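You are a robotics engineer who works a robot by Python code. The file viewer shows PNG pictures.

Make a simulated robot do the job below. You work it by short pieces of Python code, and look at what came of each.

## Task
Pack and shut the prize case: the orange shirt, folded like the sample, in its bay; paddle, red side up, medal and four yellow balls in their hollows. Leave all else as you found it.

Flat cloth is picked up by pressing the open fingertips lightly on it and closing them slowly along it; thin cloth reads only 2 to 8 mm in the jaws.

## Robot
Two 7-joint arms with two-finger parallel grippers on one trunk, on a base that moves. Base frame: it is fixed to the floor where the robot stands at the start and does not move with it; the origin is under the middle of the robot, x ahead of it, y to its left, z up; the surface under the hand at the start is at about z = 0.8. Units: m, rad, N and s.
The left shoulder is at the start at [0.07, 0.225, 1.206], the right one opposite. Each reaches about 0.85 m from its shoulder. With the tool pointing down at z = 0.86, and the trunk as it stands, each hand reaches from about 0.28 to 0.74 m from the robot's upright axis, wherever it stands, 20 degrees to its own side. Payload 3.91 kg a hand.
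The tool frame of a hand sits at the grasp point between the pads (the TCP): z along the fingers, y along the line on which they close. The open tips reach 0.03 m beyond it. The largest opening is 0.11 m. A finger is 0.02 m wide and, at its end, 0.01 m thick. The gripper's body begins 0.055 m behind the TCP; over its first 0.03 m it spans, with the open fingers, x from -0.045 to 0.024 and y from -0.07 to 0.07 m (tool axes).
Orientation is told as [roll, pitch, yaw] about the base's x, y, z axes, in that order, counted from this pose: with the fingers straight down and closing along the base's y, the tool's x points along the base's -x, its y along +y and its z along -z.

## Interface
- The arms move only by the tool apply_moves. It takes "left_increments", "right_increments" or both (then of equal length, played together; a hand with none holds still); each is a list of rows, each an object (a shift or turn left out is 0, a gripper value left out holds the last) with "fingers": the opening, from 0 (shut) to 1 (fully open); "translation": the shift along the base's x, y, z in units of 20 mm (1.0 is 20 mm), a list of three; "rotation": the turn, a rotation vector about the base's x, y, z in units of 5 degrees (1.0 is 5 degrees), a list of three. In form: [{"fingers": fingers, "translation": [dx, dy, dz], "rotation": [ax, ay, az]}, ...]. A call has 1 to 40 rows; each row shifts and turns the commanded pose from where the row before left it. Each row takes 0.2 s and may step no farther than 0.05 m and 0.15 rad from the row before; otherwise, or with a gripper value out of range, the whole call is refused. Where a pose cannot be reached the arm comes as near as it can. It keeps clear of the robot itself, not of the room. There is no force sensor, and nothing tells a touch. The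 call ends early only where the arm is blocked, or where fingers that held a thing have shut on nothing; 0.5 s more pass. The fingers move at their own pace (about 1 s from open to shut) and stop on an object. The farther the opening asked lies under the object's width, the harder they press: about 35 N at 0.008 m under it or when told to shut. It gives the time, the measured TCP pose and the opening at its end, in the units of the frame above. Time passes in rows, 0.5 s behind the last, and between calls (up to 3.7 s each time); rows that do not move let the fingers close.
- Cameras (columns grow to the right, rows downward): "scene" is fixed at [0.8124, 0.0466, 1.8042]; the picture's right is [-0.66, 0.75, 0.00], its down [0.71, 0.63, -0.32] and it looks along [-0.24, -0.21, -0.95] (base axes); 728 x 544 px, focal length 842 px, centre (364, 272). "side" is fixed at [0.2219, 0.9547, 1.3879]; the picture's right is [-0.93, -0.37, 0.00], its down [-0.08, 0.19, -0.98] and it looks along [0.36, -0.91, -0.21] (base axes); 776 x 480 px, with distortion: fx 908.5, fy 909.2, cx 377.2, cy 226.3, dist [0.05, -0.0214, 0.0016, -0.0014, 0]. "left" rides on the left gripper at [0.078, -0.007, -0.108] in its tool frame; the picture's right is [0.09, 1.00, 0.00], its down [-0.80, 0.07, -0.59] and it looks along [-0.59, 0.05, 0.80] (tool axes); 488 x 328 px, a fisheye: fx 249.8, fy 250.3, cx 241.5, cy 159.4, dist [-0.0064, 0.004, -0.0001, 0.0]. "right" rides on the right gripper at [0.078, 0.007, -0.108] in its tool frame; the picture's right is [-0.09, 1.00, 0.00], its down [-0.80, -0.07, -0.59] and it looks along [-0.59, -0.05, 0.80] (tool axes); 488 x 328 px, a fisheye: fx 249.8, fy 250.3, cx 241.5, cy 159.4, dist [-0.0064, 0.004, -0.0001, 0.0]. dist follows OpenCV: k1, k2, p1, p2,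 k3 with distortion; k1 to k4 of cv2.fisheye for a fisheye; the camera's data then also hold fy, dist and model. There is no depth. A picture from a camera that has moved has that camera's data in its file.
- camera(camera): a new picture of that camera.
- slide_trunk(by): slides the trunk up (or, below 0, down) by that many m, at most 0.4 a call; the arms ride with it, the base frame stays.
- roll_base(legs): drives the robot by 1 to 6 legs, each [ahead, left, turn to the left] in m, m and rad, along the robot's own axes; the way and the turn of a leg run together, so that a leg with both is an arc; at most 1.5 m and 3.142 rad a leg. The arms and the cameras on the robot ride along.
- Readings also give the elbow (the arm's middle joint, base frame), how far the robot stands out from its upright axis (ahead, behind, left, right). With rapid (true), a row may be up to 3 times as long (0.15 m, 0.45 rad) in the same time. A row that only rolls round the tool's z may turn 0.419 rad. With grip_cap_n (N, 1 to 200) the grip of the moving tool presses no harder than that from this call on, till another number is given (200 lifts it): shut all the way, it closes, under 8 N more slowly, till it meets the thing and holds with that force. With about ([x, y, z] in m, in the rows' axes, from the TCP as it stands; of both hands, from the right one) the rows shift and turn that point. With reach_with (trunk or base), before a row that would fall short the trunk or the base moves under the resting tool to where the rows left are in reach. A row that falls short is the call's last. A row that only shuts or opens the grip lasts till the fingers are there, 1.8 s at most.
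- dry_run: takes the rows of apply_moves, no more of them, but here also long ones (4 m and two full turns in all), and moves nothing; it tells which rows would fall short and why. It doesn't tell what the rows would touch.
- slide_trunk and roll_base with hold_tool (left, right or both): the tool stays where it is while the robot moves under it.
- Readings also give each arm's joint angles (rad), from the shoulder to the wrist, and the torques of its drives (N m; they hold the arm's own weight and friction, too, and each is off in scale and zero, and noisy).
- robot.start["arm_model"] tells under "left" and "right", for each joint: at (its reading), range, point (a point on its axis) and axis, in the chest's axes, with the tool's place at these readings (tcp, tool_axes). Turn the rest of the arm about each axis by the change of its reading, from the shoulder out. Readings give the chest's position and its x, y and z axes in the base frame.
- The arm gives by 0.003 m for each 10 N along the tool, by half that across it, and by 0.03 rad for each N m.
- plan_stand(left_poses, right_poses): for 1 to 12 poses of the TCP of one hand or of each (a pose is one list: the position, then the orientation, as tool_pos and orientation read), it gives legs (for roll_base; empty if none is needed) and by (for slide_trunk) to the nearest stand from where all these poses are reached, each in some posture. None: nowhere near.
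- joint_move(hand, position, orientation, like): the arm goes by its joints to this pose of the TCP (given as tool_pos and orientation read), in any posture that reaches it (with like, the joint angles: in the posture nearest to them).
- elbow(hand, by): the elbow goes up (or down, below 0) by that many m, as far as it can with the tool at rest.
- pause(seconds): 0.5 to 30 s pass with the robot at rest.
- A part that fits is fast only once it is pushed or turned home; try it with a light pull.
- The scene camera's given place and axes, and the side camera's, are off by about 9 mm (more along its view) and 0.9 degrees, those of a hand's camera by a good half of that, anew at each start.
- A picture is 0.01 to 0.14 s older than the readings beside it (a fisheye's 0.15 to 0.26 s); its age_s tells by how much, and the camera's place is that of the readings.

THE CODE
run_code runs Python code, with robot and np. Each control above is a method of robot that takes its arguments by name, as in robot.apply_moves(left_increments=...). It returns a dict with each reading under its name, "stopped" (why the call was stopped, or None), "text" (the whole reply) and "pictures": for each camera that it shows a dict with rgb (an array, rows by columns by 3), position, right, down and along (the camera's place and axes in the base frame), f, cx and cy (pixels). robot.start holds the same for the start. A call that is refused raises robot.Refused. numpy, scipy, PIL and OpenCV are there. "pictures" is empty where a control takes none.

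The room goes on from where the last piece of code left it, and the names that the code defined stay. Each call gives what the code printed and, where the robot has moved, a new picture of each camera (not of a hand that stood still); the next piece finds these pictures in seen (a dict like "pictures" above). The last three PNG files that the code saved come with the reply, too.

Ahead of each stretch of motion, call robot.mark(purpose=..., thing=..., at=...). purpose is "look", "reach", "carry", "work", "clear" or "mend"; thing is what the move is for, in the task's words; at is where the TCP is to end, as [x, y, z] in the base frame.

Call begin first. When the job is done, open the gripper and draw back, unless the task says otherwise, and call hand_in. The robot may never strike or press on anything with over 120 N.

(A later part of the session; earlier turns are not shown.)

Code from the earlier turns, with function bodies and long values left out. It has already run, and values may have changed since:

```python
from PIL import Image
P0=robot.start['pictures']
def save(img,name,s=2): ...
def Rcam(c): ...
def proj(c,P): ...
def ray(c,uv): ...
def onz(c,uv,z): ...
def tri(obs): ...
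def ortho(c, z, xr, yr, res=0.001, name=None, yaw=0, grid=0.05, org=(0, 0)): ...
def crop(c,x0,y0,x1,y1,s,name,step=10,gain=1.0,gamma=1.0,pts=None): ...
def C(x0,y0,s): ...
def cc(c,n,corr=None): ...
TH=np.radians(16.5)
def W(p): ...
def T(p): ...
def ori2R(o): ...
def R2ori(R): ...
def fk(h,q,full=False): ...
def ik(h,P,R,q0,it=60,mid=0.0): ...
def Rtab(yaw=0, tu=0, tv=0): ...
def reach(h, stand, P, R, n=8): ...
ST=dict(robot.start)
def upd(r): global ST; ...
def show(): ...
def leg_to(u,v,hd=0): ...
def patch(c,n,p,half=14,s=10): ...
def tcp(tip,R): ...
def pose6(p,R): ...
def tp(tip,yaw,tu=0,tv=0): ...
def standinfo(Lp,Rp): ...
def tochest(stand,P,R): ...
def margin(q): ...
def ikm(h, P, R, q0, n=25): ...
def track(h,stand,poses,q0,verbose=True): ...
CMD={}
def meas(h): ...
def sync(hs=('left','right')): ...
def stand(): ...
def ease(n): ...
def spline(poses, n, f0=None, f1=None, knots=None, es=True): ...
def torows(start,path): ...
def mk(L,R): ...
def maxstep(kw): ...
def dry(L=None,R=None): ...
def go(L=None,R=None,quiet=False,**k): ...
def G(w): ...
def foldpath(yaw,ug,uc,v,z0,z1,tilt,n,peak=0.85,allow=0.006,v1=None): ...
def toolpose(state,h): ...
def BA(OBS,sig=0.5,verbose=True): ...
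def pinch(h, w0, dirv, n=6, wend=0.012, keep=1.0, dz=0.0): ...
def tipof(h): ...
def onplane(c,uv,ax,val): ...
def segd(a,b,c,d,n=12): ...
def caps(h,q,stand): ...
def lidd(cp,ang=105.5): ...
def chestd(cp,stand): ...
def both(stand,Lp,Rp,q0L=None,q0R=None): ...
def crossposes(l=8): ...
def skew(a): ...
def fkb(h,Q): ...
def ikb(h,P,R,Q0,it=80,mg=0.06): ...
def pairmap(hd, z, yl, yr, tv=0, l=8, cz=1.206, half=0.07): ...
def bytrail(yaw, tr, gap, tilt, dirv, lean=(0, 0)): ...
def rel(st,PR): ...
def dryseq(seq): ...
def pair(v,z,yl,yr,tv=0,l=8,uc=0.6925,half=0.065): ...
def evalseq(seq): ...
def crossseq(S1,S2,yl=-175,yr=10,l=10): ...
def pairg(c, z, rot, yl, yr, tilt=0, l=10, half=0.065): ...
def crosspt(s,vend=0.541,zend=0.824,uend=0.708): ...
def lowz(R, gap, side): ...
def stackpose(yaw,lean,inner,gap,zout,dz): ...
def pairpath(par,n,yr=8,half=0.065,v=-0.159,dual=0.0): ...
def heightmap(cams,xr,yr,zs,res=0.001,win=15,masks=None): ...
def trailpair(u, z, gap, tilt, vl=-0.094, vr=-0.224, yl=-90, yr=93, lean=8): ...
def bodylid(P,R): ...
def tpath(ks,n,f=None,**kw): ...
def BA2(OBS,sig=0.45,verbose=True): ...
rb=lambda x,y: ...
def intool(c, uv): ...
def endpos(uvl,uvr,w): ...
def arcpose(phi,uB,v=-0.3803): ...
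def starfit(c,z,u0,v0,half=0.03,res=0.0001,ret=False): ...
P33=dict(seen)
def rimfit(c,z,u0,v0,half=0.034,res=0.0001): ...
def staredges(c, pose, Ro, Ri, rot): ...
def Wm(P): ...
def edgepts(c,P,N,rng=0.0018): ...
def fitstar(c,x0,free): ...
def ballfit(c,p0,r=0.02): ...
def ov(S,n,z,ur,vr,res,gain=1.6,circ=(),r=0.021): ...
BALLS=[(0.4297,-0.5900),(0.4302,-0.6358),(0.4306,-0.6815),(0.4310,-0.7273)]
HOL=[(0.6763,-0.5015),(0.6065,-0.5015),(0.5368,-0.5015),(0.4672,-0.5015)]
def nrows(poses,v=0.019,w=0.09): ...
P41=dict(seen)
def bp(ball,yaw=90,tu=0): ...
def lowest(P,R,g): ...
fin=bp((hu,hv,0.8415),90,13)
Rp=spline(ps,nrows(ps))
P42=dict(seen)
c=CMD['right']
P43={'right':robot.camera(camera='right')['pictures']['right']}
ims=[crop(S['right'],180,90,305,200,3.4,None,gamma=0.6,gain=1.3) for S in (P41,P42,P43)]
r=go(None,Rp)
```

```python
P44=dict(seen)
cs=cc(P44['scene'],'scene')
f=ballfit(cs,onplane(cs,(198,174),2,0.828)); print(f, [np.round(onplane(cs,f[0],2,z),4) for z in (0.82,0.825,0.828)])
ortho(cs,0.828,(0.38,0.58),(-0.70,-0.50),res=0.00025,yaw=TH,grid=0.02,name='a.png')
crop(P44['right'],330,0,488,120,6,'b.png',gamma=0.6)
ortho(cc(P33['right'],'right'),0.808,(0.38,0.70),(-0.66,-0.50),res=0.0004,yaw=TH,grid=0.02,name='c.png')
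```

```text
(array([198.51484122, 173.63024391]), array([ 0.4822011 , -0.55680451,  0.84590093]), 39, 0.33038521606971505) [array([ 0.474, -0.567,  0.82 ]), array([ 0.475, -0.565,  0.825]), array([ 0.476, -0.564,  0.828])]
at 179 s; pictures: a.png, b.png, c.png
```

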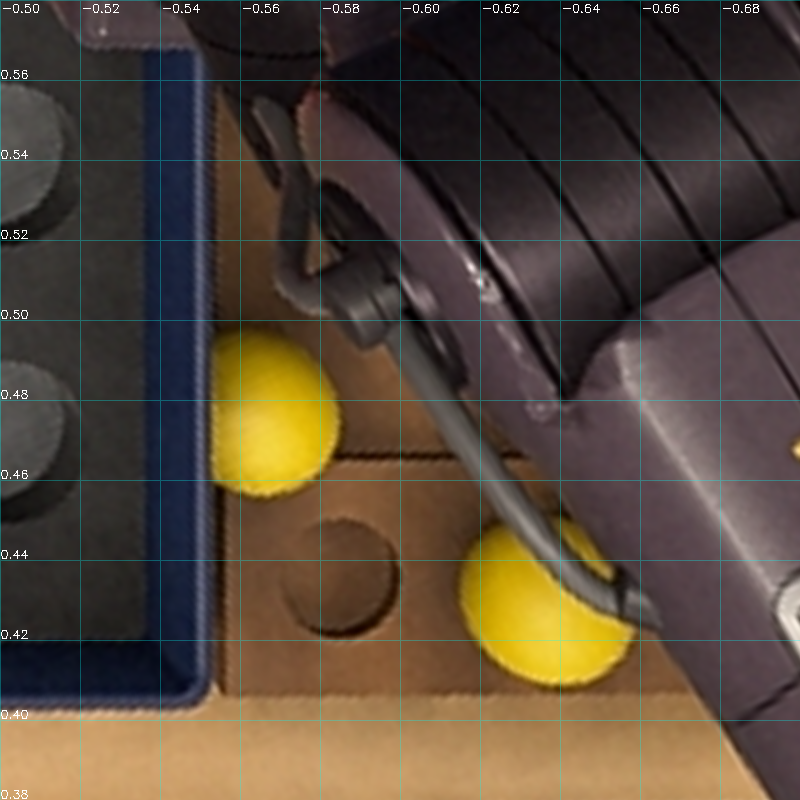

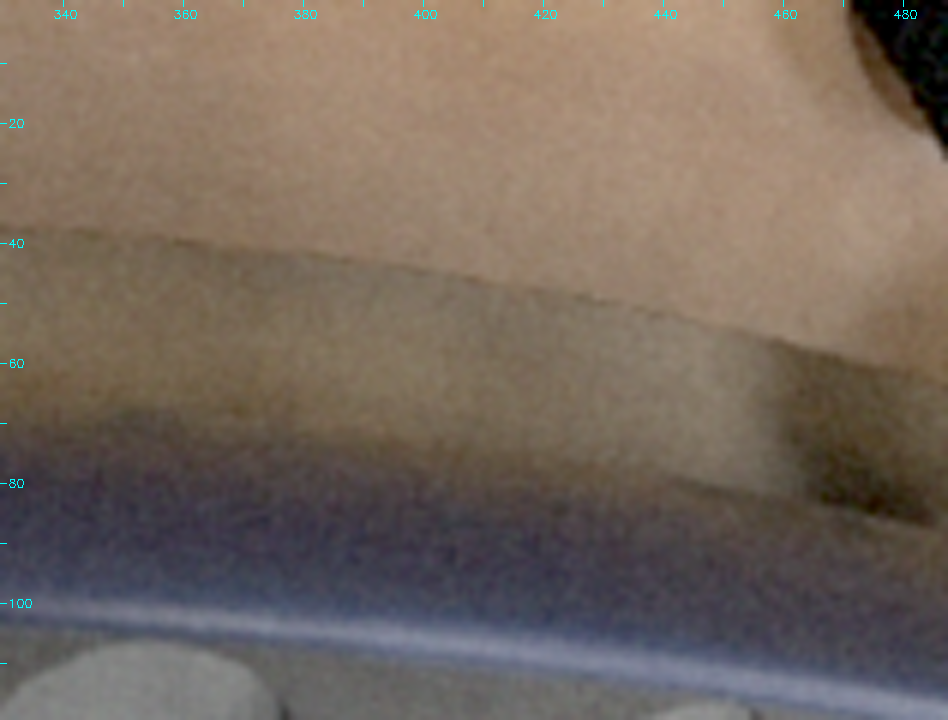

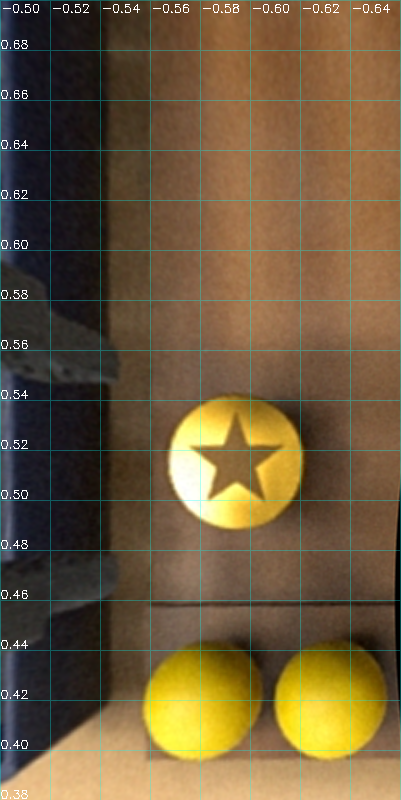

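```python
robot.mark(purpose='mend',thing='yellow ball',at=W([0.476,-0.564,0.8465]).tolist())
ps=[CMD['right'],bp((0.668,-0.502,0.872),90,13),bp((0.62,-0.512,0.892),90,10),tp((0.51,-0.555,0.882),90,2),tp((0.476,-0.564,0.864),90)]
Rp=spline(ps,nrows(ps,0.021),f1=G(0.058)); Rp=[(p,R_,None if i<2 else f) for i,(p,R_,f) in enumerate(Rp)]
print(min(bodylid(p,R_) for p,R_,f in Rp), maxstep(mk(None,Rp)))
d=dry(None,Rp)
if 'every row' in d['text']:
    r=go(None,Rp,grip_cap_n=10); print(r['stopped'])
    P45={n:robot.camera(camera=n)['pictures'][n] for n in ('right','scene')}
    obs=[]
    for n in ('right','scene'):
        c=cc(P45[n],n); f=ballfit(c,[0.476,-0.564,0.828]); print(n,f); 
        if f: obs.append((c,f[0])); print(np.round(onplane(c,f[0],2,0.828)*1000,1))
    p,e=tri(obs); print(np.round(T(p)*1000,1),e)
```

```text
0.023873070202638624 {'right_increments': (np.float64(0.024), np.float64(0.028), 12)}
every row is in reach
right at [ 0.475  -0.5641  0.8935] err mm [-1.  -0.1 -0.5] deg [-0.1 -0.3 -0.1] gap 0.0581 q [1.466, 1.326, -1.977, 1.874, -1.082, -0.176, 0.506] tq [9.65, 0.53, 7.31, 0.54, 0.1, -0.07, 0.05]
None
right (array([240.82353719, 115.09061282]), array([ 0.47531842, -0.56745168,  0.83636308]), 48, 0.4256130363061026)
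[ 476. -563.  828.]
scene (array([197.43105633, 171.62109813]), array([ 0.44158663, -0.6058649 ,  0.7279928 ]), 43, 0.9205384522622593)
[ 474. -566.  828.]
[ 475.6 -565.1  831.4] [array([-0., -0.]), array([ 0., -0.])]
at 181 s; pictures: scene, right, side
```

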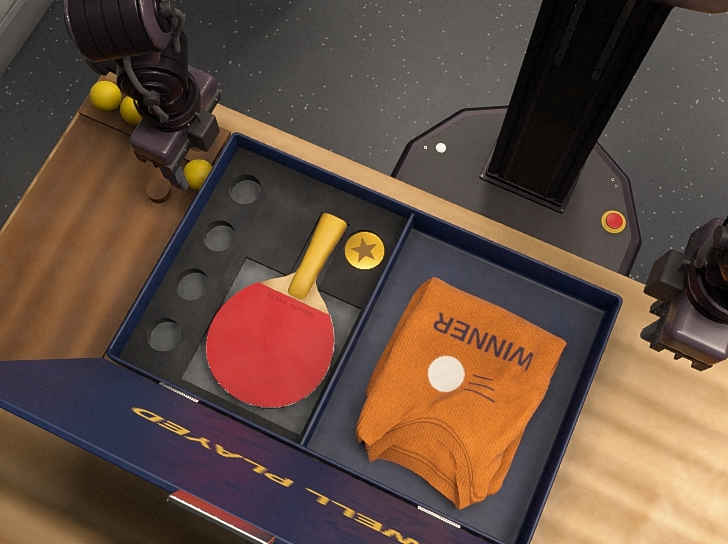

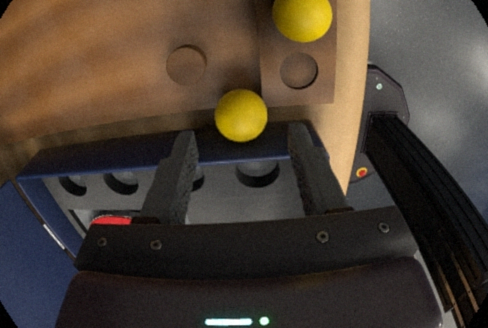

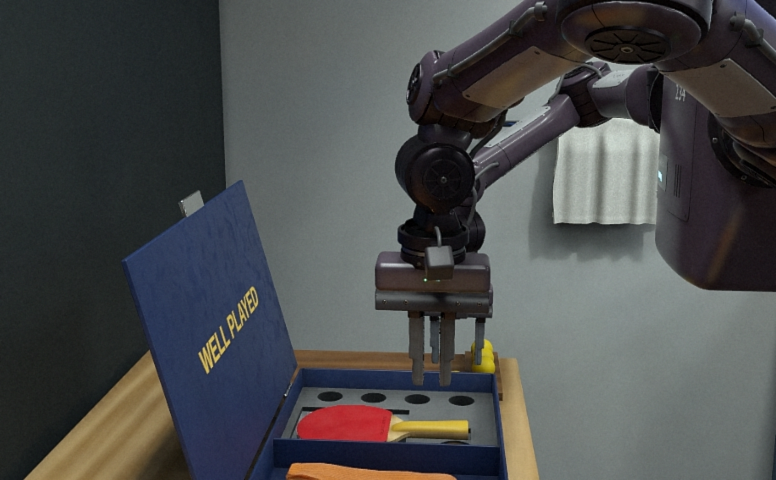

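```python
bu,bv=0.476,-0.5640
r=go(None,spline([CMD['right'],tp((bu,bv,0.8165),90)],5)); print(r['stopped'])
P46={'right':robot.camera(camera='right')['pictures']['right']}
c=CMD['right']; r=go(None,[(c[0],c[1],0.0)],grip_cap_n=10); print(r['stopped'])
P47={'right':robot.camera(camera='right')['pictures']['right']}
if 0.032<ST['right_finger_gap']<0.041:
    robot.mark(purpose='carry',thing='yellow ball',at=W(fin[0]).tolist())
    r=go(None,spline([CMD['right'],tp((bu,bv-0.001,0.845),90)],3)); print(r['stopped'])
P48={'right':robot.camera(camera='right')['pictures']['right']}
ims=[crop(S['right'],180,90,305,200,3.4,None,gamma=0.6,gain=1.3) for S in (P46,P47,P48)]
Image.fromarray(np.hstack(ims)).save('a.png')
```

```text
right at [ 0.4755 -0.5645  0.8464] err mm [-0.5 -0.5 -0.1] deg [-0.1 -0.1 -0.1] gap 0.0581 q [1.41, 1.241, -2.07, 1.775, -0.934, -0.178, 0.485] tq [10.03, 1.48, 6.96, 1.24, 0.06, -0.1, 0.17]
None
right at [ 0.4755 -0.5644  0.8468] err mm [-0.5 -0.4  0.3] deg [-0.1  0.2 -0.1] gap 0.0359 q [1.408, 1.239, -2.068, 1.772, -0.941, -0.175, 0.487] tq [10.51, 1.32, 6.66, 1.0, -0.08, 0.01, -0.01]
None
right at [ 0.4752 -0.5658  0.8747] err mm [-0.8 -0.8 -0.3] deg [ 0.2 -0.2 -0.1] gap 0.0346 q [1.459, 1.299, -2.032, 1.834, -1.016, -0.171, 0.49] tq [10.13, 0.2, 7.42, 0.7, -0.09, 0.08, 0.12]
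None
at 186 s; pictures: scene, right, side, a.png
```

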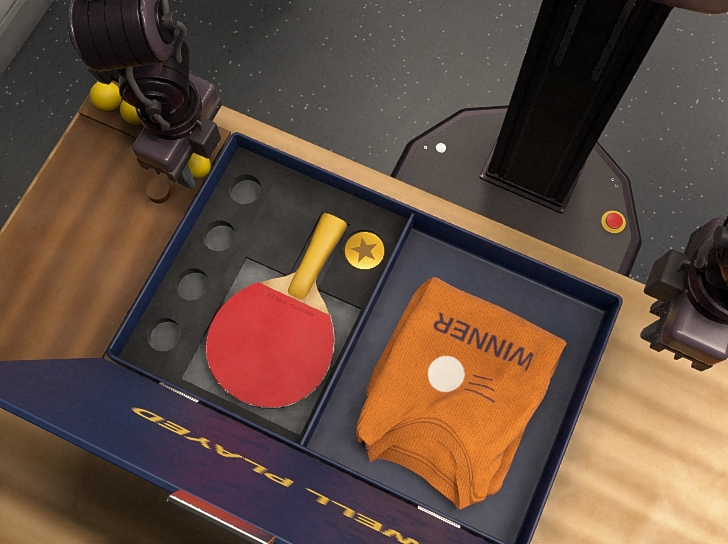

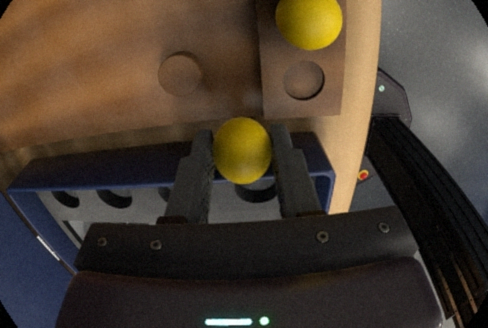

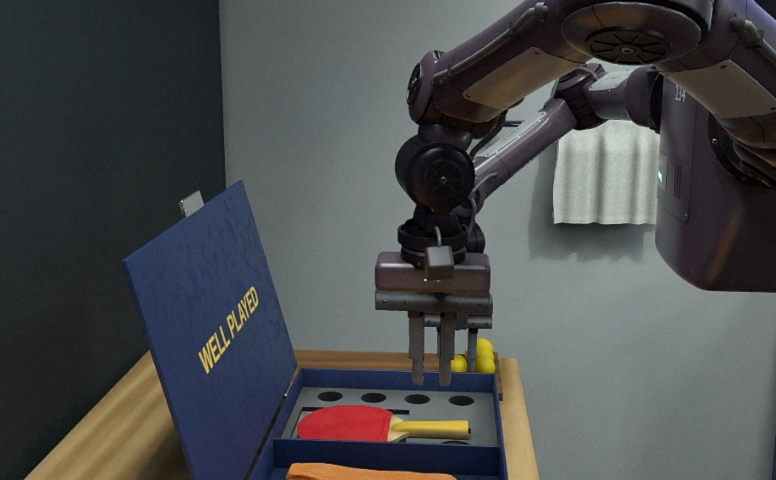

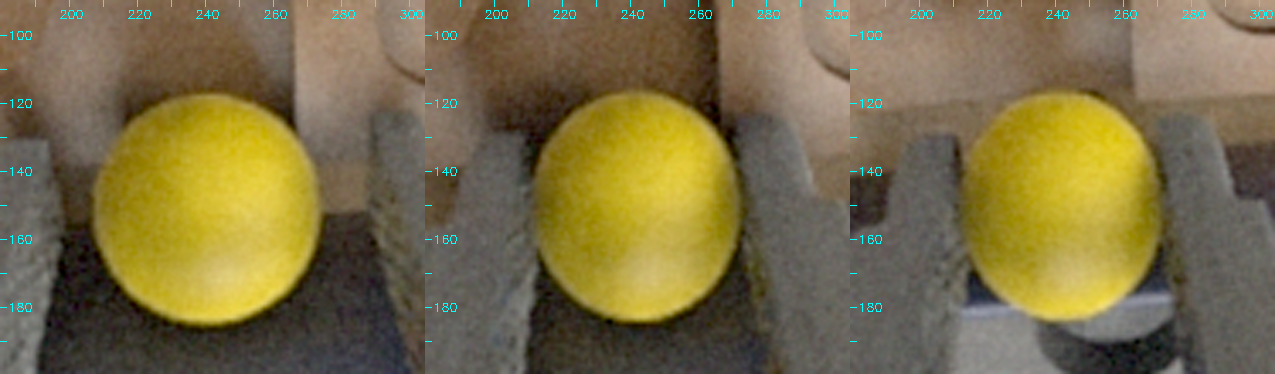

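```python
HB=0.0115
hu,hv=HOL[0]
fin=bp((hu,hv,0.8428),90,13); print('low',lowest(*fin,0.048),'lid',bodylid(*fin))
ps=[CMD['right'],bp((bu+0.012,bv+0.002,0.878)),bp((bu+0.045,bv+0.016,0.892),90,3),bp((0.625,-0.509,0.889),90,11),bp((hu-0.003,hv,0.868),90,13),fin]
Rp=spline(ps,nrows(ps,0.02)); print(min(bodylid(p,R_) for p,R_,f in Rp), maxstep(mk(None,Rp)))
print([tuple(np.round(p+R_[:,2]*(0.03-HB),3)) for p,R_,f in Rp[:6]])
d=dry(None,Rp)
if 'every row' in d['text']:
    r=go(None,Rp); print(r['stopped'])
Image.fromarray(np.hstack([ov(P44,'right',z,(0.50,0.71),(-0.537,-0.467),0.0003,circ=HOL,r=0.02) for z in (0.821,0.823)])).save('a.png')
```

```text
low 0.8239464084072784 lid 0.015469968991566052
0.015469968991566052 {'right_increments': (np.float64(0.025), np.float64(0.029), 13)}
[(np.float64(0.483), np.float64(-0.564), np.float64(0.871)), (np.float64(0.493), np.float64(-0.56), np.float64(0.882)), (np.float64(0.508), np.float64(-0.554), np.float64(0.889)), (np.float64(0.525), np.float64(-0.546), np.float64(0.892)), (np.float64(0.544), np.float64(-0.538), np.float64(0.892)), (np.float64(0.565), np.float64(-0.529), np.float64(0.892))]
every row is in reach
right at [ 0.6719 -0.5017  0.8605] err mm [-0.3 -0.2 -0.3] deg [-0.2  0.1 -0.1] gap 0.0346 q [1.398, 0.792, -1.955, 1.299, -0.852, -0.106, 0.522] tq [16.66, 0.55, 7.24, -0.75, 0.42, -0.24, 0.09]
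None
at 189 s; pictures: scene, right, side, a.png
```

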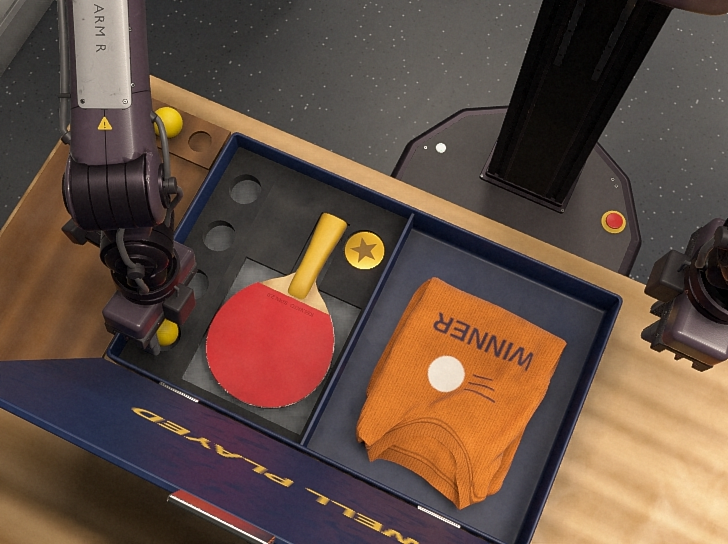

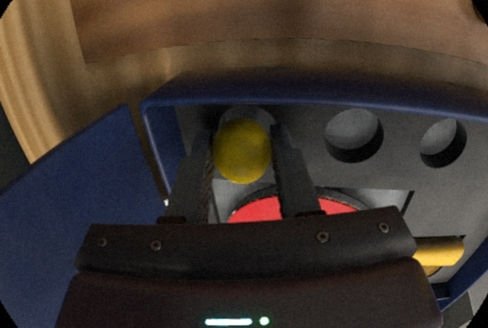

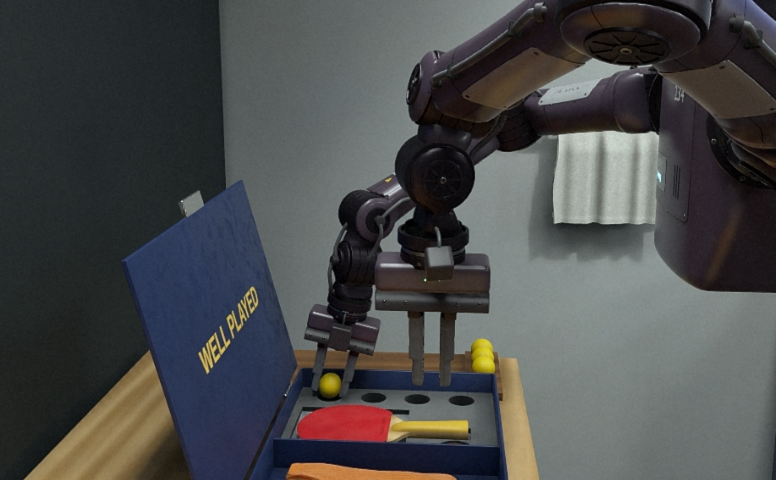

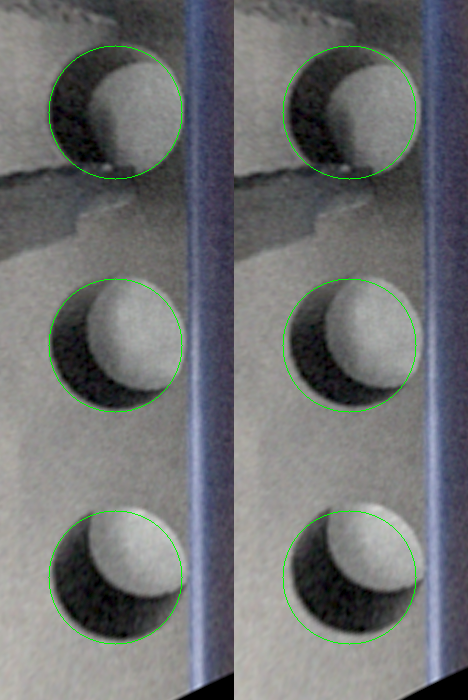

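```python
robot.mark(purpose='clear',thing='yellow ball',at=W(fin[0]).tolist())
c=CMD['right']; r=go(None,[(c[0],c[1],G(0.048))]); print(r['stopped'])
P49={n:robot.camera(camera=n)['pictures'][n] for n in ('right','scene','side')}
obs=[]
for n in ('right','scene','side'):
    c=cc(P49[n],n); f=ballfit(c,[hu,hv,0.829]); print(n,f)
    if f: print(np.round(onplane(c,f[0],1,hv)*1000,1))
crop(P49['side'],290,350,400,420,8,'a.png',gamma=0.7)
```

```text
right at [ 0.6715 -0.5015  0.8605] err mm [-0.6  0.  -0.3] deg [-0.2  0.1 -0.1] gap 0.0477 q [1.398, 0.792, -1.955, 1.3, -0.853, -0.106, 0.522] tq [17.24, 0.48, 7.1, -0.96, 0.34, -0.16, 0.06]
None
right (array([245.05020652, 135.27822171]), array([ 0.67766973, -0.49968076,  0.82354084]), 48, 0.39870431278114915)
[ 677. -501.  827.]
scene (array([164.74931291, 334.65999936]), array([ 0.67595034, -0.50304279,  0.81380712]), 33, 0.2134776259655512)
[ 677. -501.  819.]
side (array([329.06014325, 393.41554303]), array([ 0.68006449, -0.51781652,  0.81906122]), 37, 0.32320998992709127)
[ 678. -501.  826.]
at 190 s; pictures: scene, right, side, a.png
```

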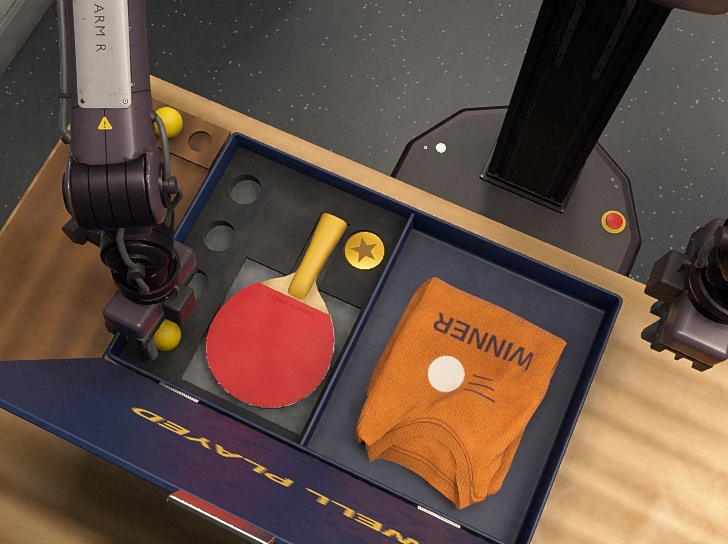

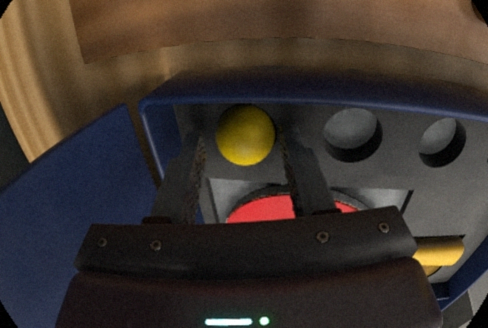

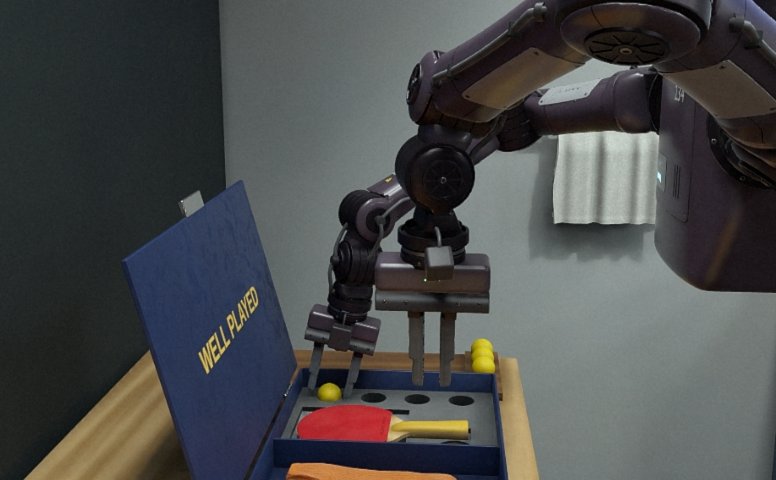

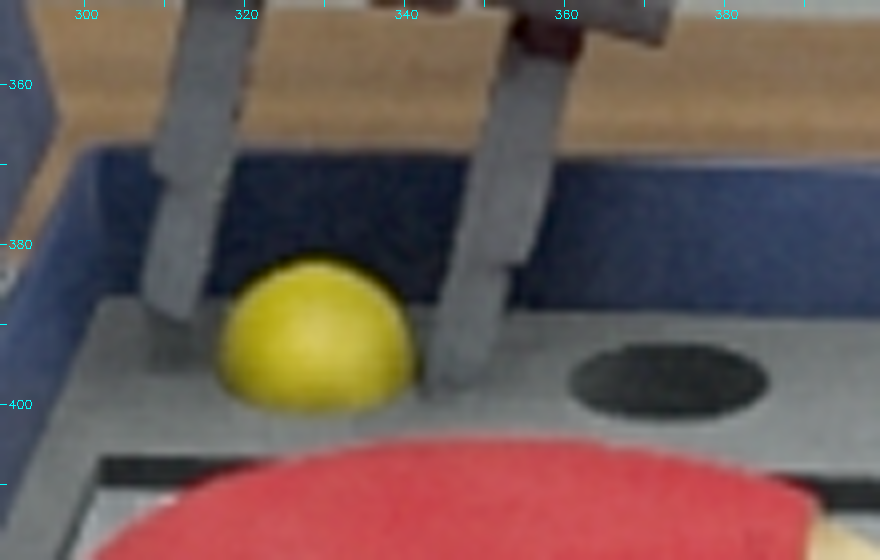

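```python
ZG=0.8163
def fetch(i,first=None):
    bu,bv=BALLS[i]; P,R_=CMD['right']; t0=P+R_[:,2]*0.03
    a=first or tp((t0[0],t0[1],0.856),90)
    mid=np.array([bu,bv])-t0[:2]; L=np.linalg.norm(mid); e=mid/L
    ps=[CMD['right'],a,tp((*(t0[:2]+e*0.04),0.877),90,8 if first else 0),tp((*(np.array([bu,bv])-e*0.04),0.877),90),tp((bu,bv,0.855),90),tp((bu,bv,ZG),90)]
    Rp=spline(ps,nrows(ps,0.02),f1=G(0.055)); Rp=[(p,R_,None if k<3 else f) for k,(p,R_,f) in enumerate(Rp)]
    lid=min(bodylid(p,R_) for p,R_,f in Rp); d=dry(None,Rp); print('lid',round(lid,3),maxstep(mk(None,Rp)))
    assert 'every row' in d['text'] and lid>0.008
    robot.mark(purpose='reach',thing='yellow ball',at=W([bu,bv,ZG+0.03]).tolist())
    r=go(None,Rp); assert not r['stopped']
    c=cc(robot.camera(camera='right')['pictures']['right'],'right'); f=ballfit(c,[bu,bv,0.8275])
    off=onplane(c,f[0],2,0.8275)[:2]-meas('right')[0][:2]; print('ball off',np.round(off*1000,1))
    assert np.abs(off).max()<0.004
    c=CMD['right']; r=go(None,[(c[0],c[1],0.0)],grip_cap_n=10); assert not r['stopped'] and 0.032<ST['right_finger_gap']<0.040
    return off
def place(i,off):
    bu,bv=BALLS[i]; hu,hv=HOL[i]; hv=hv-np.clip(off[1]*0.7,-0.002,0.002)
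    mid=np.array([hu-bu,hv-bv]); e=mid/np.linalg.norm(mid)
    ps=[CMD['right'],tp((bu,bv,0.850),90),tp((*(np.array([bu,bv])+e*0.035),0.875),90),tp((*(np.array([hu,hv])-e*0.03),0.875),90),tp((hu,hv,0.852),90),tp((hu,hv,0.8238),90)]
    Rp=spline(ps,nrows(ps,0.019)); d=dry(None,Rp); print(maxstep(mk(None,Rp))); assert 'every row' in d['text']
    robot.mark(purpose='carry',thing='yellow ball',at=W([hu,hv,0.8538]).tolist())
    r=go(None,Rp); assert not r['stopped'] and 0.030<ST['right_finger_gap']<0.040
    robot.mark(purpose='clear',thing='yellow ball',at=W([hu,hv,0.8538]).tolist())
    c=CMD['right']; r=go(None,[(c[0],c[1],G(0.047))]); assert not r['stopped']
off=fetch(1,first=bp((0.669,-0.5018,0.872),90,13))
place(1,off)
```

```text
every row is in reach
lid 0.022 {'right_increments': (np.float64(0.026), np.float64(0.033), 18)}
right at [ 0.4293 -0.6363  0.8462] err mm [-0.9 -0.5 -0.1] deg [-0.1  0.  -0.1] gap 0.0545 q [1.342, 1.463, -2.03, 1.768, -0.895, -0.152, 0.257] tq [7.01, 1.61, 6.23, 0.62, 0.1, -0.08, 0.11]
ball off [-0.3 -1.7]
right at [ 0.4298 -0.6362  0.8459] err mm [-0.4 -0.4 -0.4] deg [ 0.   0.2 -0.1] gap 0.0359 q [1.34, 1.459, -2.028, 1.765, -0.897, -0.148, 0.258] tq [6.76, 1.99, 6.64, 0.76, -0.14, 0.03, 0.08]
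every row is in reach
{'right_increments': (np.float64(0.025), np.float64(0.0), 16)}
right at [ 0.6061 -0.5008  0.854 ] err mm [-0.4 -0.5  0.2] deg [-0.2 -0.2 -0.1] gap 0.0346 q [1.408, 0.806, -1.979, 1.361, -1.028, -0.014, 0.574] tq [16.87, 1.08, 6.72, -0.16, 0.01, -0.04, -0.03]
right at [ 0.6065 -0.5013  0.8542] err mm [-0.  -1.   0.4] deg [-0.2 -0.2 -0.1] gap 0.0465 q [1.408, 0.806, -1.979, 1.358, -1.03, -0.01, 0.572] tq [16.57, 0.82, 6.79, -0.47, -0.07, 0.01, 0.05]
at 201 s; pictures: scene, right, side
```

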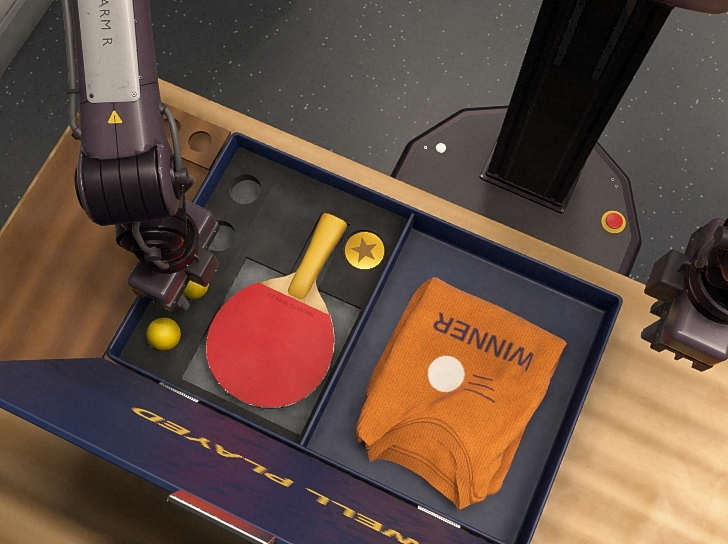

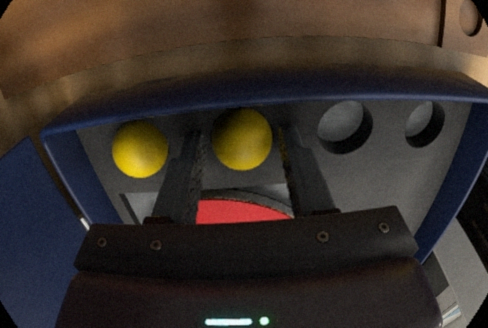

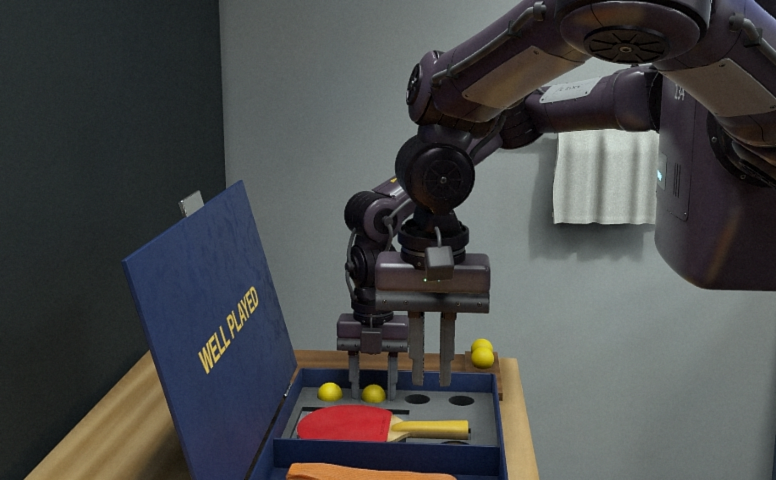

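```python
P50=dict(seen)
off=fetch(2)
place(2,off)
```

```text
every row is in reach
lid 0.065 {'right_increments': (np.float64(0.025), np.float64(0.0), 17)}
right at [ 0.4306 -0.6826  0.8462] err mm [-0.  -1.1 -0.1] deg [0. 0. 0.] gap 0.0545 q [1.358, 1.489, -2.042, 1.653, -0.887, -0.07, 0.14] tq [7.96, 2.44, 6.53, 0.42, -0.03, -0.09, 0.08]
ball off [-1.6 -0.4]
right at [ 0.4297 -0.6813  0.8456] err mm [-0.9  0.2 -0.7] deg [ 0.1  0.2 -0.1] gap 0.0342 q [1.354, 1.485, -2.04, 1.653, -0.888, -0.068, 0.143] tq [6.78, 1.77, 6.77, -0.22, -0.02, -0.11, 0.13]
every row is in reach
{'right_increments': (np.float64(0.024), np.float64(0.0), 16)}
right at [ 0.5366 -0.5021  0.8533] err mm [-0.2 -0.9 -0.5] deg [ 0.1  0.2 -0.1] gap 0.0342 q [1.403, 0.984, -2.002, 1.642, -1.007, -0.129, 0.637] tq [13.49, 1.02, 6.95, 0.12, -0.03, 0.05, 0.03]
right at [ 0.5367 -0.5014  0.8536] err mm [-0.1 -0.2 -0.2] deg [-0.3  0.1 -0.1] gap 0.0471 q [1.405, 0.981, -2.002, 1.646, -1.011, -0.14, 0.644] tq [13.82, 0.1, 7.13, 0.36, -0.1, 0.03, 0.11]
at 213 s; pictures: scene, right, side
```

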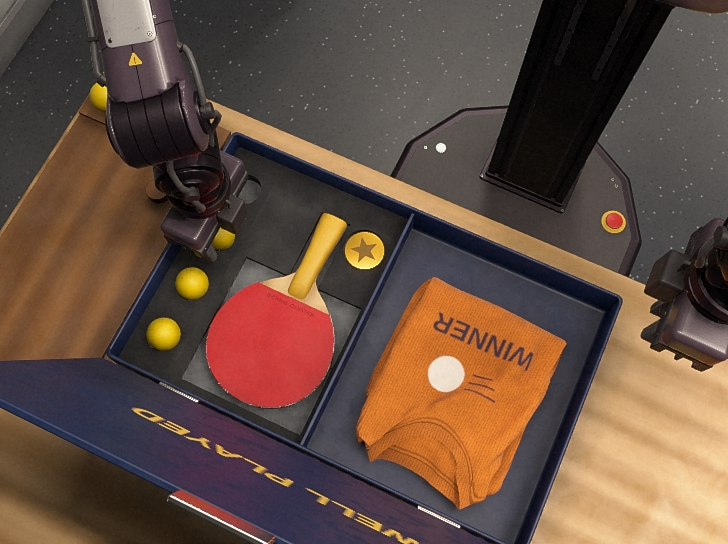

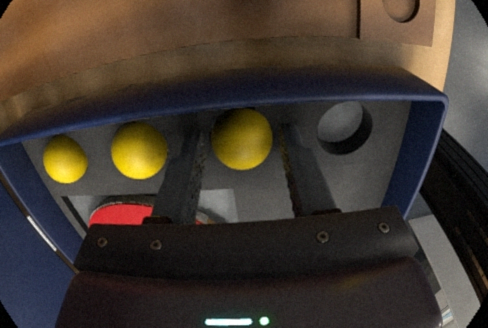

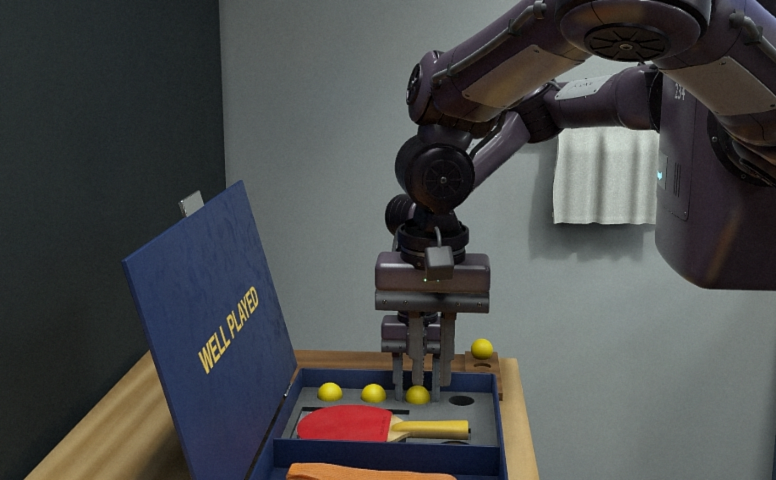

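```python
P51=dict(seen)
BALLS[3]=(0.4300,-0.7278)
off=fetch(3)
place(3,off)
```

```text
every row is in reach
lid 0.134 {'right_increments': (np.float64(0.025), np.float64(0.0), 17)}
right at [ 0.4294 -0.7285  0.8455] err mm [-0.6 -0.7 -0.8] deg [-0.1  0.1 -0.1] gap 0.0553 q [1.328, 1.494, -2.018, 1.52, -0.88, 0.01, 0.031] tq [7.56, 3.11, 6.79, -0.78, -0.03, -0.08, 0.08]
ball off [-0.4 -0.5]
right at [ 0.4298 -0.7286  0.8455] err mm [-0.2 -0.8 -0.8] deg [ 0.2 -0.1 -0.1] gap 0.0348 q [1.325, 1.496, -2.014, 1.517, -0.876, 0.019, 0.028] tq [6.9, 2.63, 6.45, -0.38, -0.09, 0.0, 0.13]
every row is in reach
{'right_increments': (np.float64(0.024), np.float64(0.0), 17)}
right at [ 0.4665 -0.5017  0.8534] err mm [-0.7 -0.5 -0.4] deg [ 0.2 -0.  -0.1] gap 0.0348 q [1.297, 1.169, -1.93, 1.88, -1.004, -0.279, 0.644] tq [10.02, 1.86, 5.94, 1.64, 0.07, -0.1, 0.03]
right at [ 0.4669 -0.5021  0.8538] err mm [-0.3 -1.   0. ] deg [ 0.2 -0.  -0.1] gap 0.0467 q [1.297, 1.169, -1.929, 1.878, -1.005, -0.276, 0.644] tq [10.85, 1.12, 6.49, 1.94, -0.05, -0.1, 0.1]
at 224 s; pictures: scene, right, side
```

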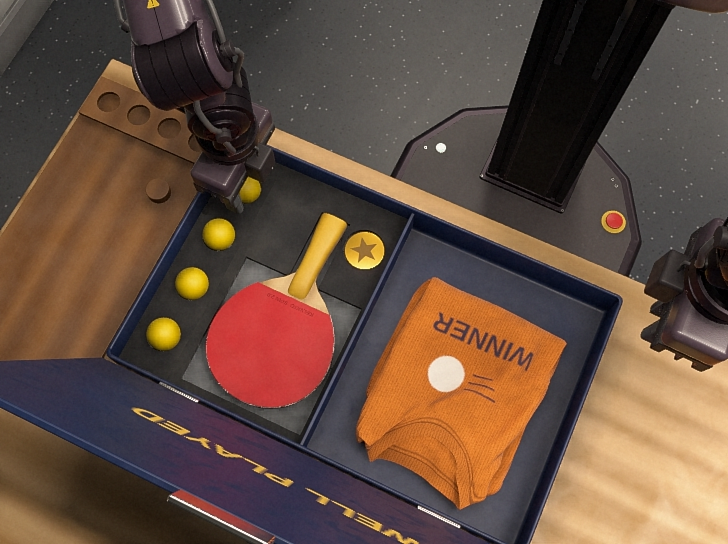

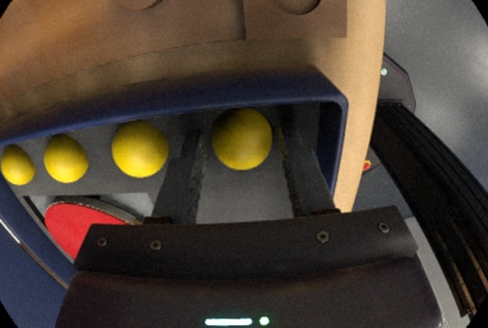

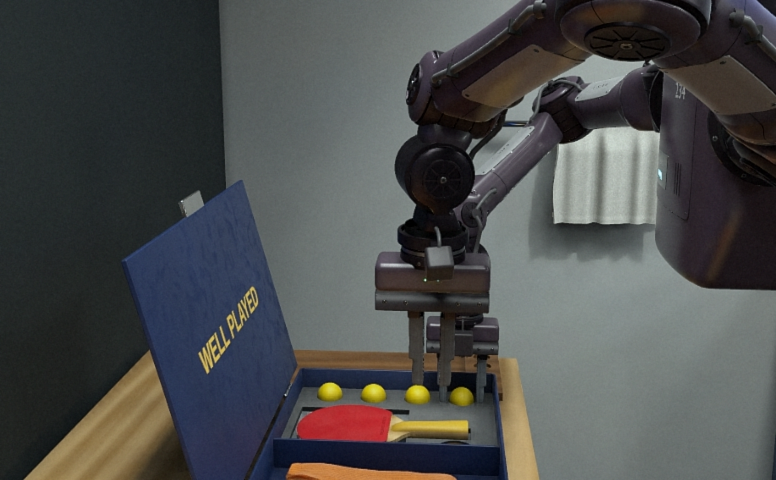

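```python
P52=dict(seen)
def avgpic(n,k=8):
    ims=[robot.camera(camera=n)['pictures'][n] for i in range(k)]
    a=dict(ims[0]); a['rgb']=np.mean([i['rgb'].astype(float) for i in ims],0).round().astype(np.uint8); return a
SD=avgpic('side'); SC=avgpic('scene')
crop(SD,110,170,260,280,7,'a.png',gamma=0.55)
crop(SC,150,470,300,544,7,'b.png',gamma=0.55)
crop(P0['right'],0,0,488,328,2.3,'c.png',gamma=0.7,step=20)
```

```text
at 224 s; pictures: a.png, b.png, c.png
```

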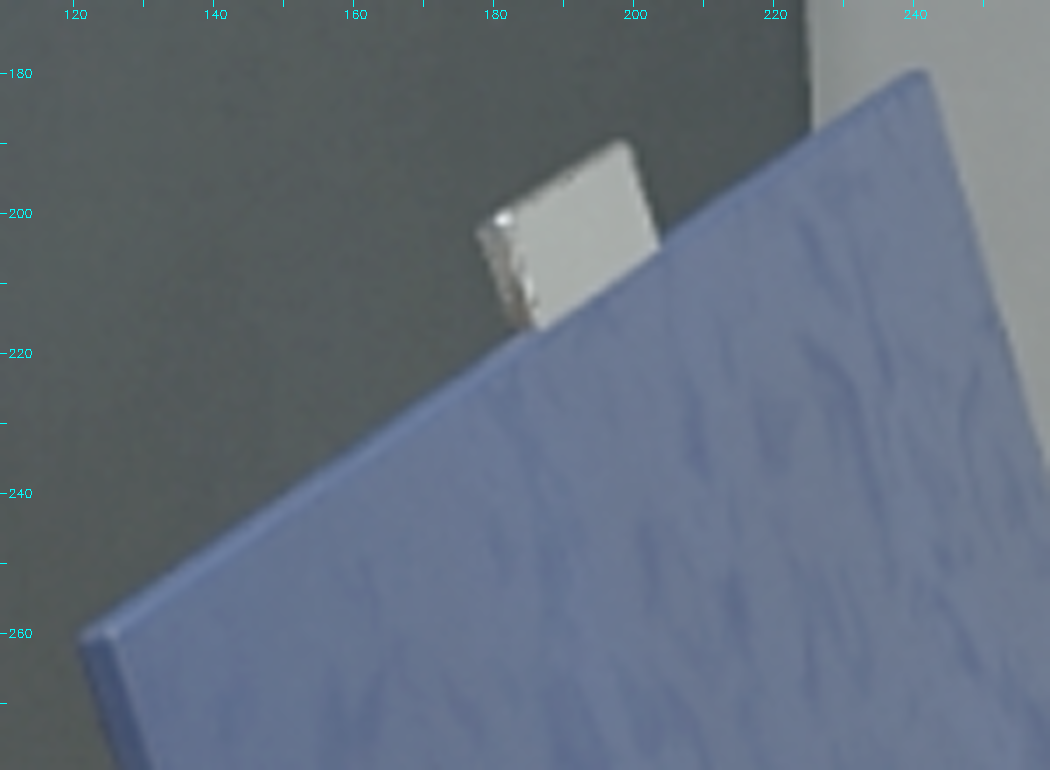

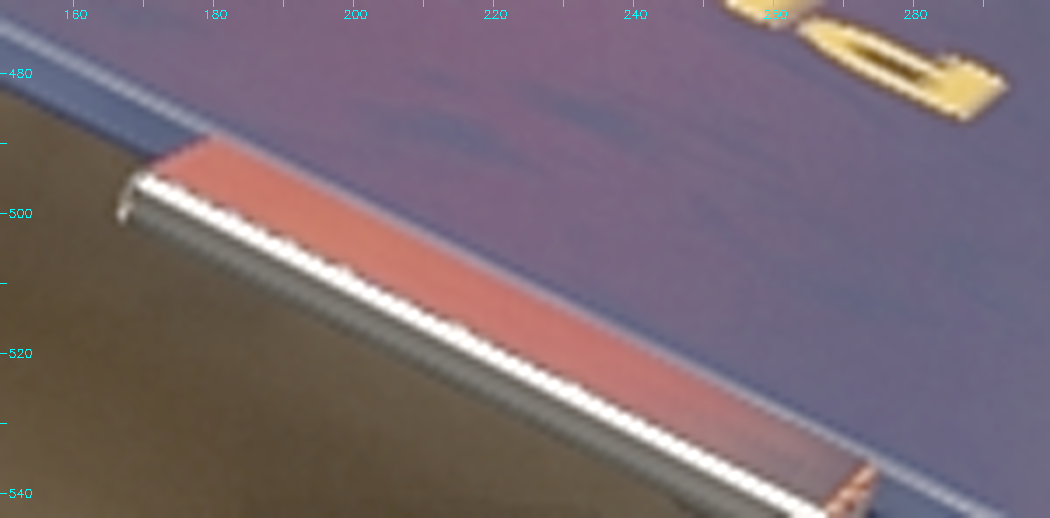

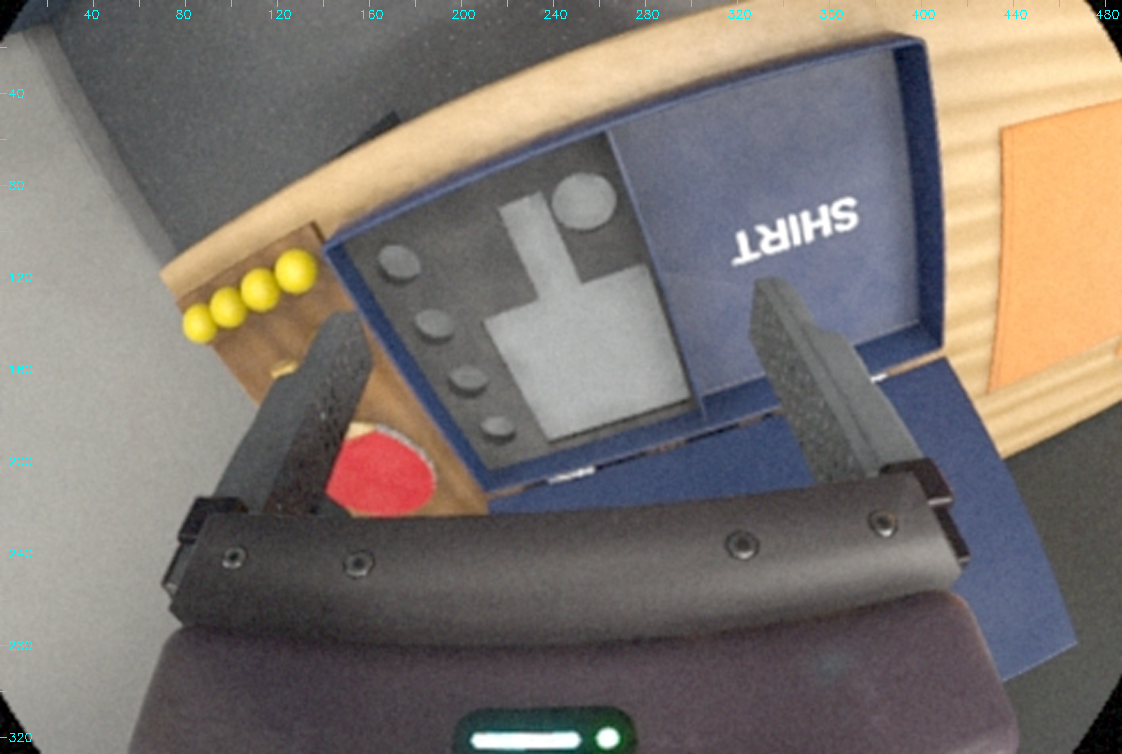

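```python
cs=cc(SC,'scene'); cd=cc(SD,'side')
for nm,a,b in (('R base',(180,488.5),(204,205)),('R top',(169.5,495),(199,190)),('L base',(274,535.5),(187,216.5)),('L top',(267,544),(181.8,200.5))):
    p,e=tri([(cs,a),(cd,b)]); p=T(p); print(nm,np.round(p,4),e,'r',round(np.hypot(p[0]-0.729,p[2]-0.858),4),'ang',round(np.degrees(np.arctan2(p[2]-0.858,0.729-p[0])),1))
print(robot.start['arm_model']['right'])
```

```text
R base [ 0.8158 -0.321   1.1646] [array([-0.3,  1.3]), array([ 0.7, -0. ])] r 0.3187 ang 105.8
R top [ 0.8221 -0.3212  1.1849] [array([-0.2,  1. ]), array([ 0.5, -0. ])] r 0.3399 ang 105.9
L base [ 0.8156 -0.2432  1.1648] [array([-0.2,  1.5]), array([ 0.8, -0. ])] r 0.3188 ang 105.8
L top [ 0.8217 -0.2432  1.1851] [array([-0.2,  0.9]), array([ 0.5, -0. ])] r 0.34 ang 105.8
{'at': [-0.58905, 2.55254, 0.93515, 1.73521, -1.46206, 0.75625, 2.49826], 'range': [[-1.15192, 2.96706], [-0.40143, 2.56563], [-2.56563, 2.56563], [0.03491, 2.51327], [-1.46608, 1.46608], [-2.00713, 2.00713], [-3.00197, 3.00197]], 'point': [[0.0654, -0.1545, 0.0005], [0.0654, -0.2245, 0.0005], [0.1067, -0.2745, 0.0629], [0.218, -0.3777, 0.2094], [0.4167, -0.1725, 0.2034], [0.4584, -0.2032, 0.1492], [0.459, -0.2031, 0.0942]], 'axis': [[0.0, -1.0, 0.0004], [-0.8336, 0.0002, 0.5524], [0.4593, -0.5553, 0.6933], [-0.4885, 0.494, 0.7193], [0.5745, -0.4384, 0.6912], [0.5999, 0.8001, 0.0088], [0.0108, 0.0029, -0.9999]], 'slides': [False, False, False, False, False, False, False], 'tcp': [0.4605, -0.2027, -0.0408], 'tool_axes': [[-0.9999, 0.0001, -0.0108], [0.0001, 1.0, 0.0029], [0.0108, 0.0029, -0.9999]]}
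at 224 s; pictures: none, as the robot has not moved
```

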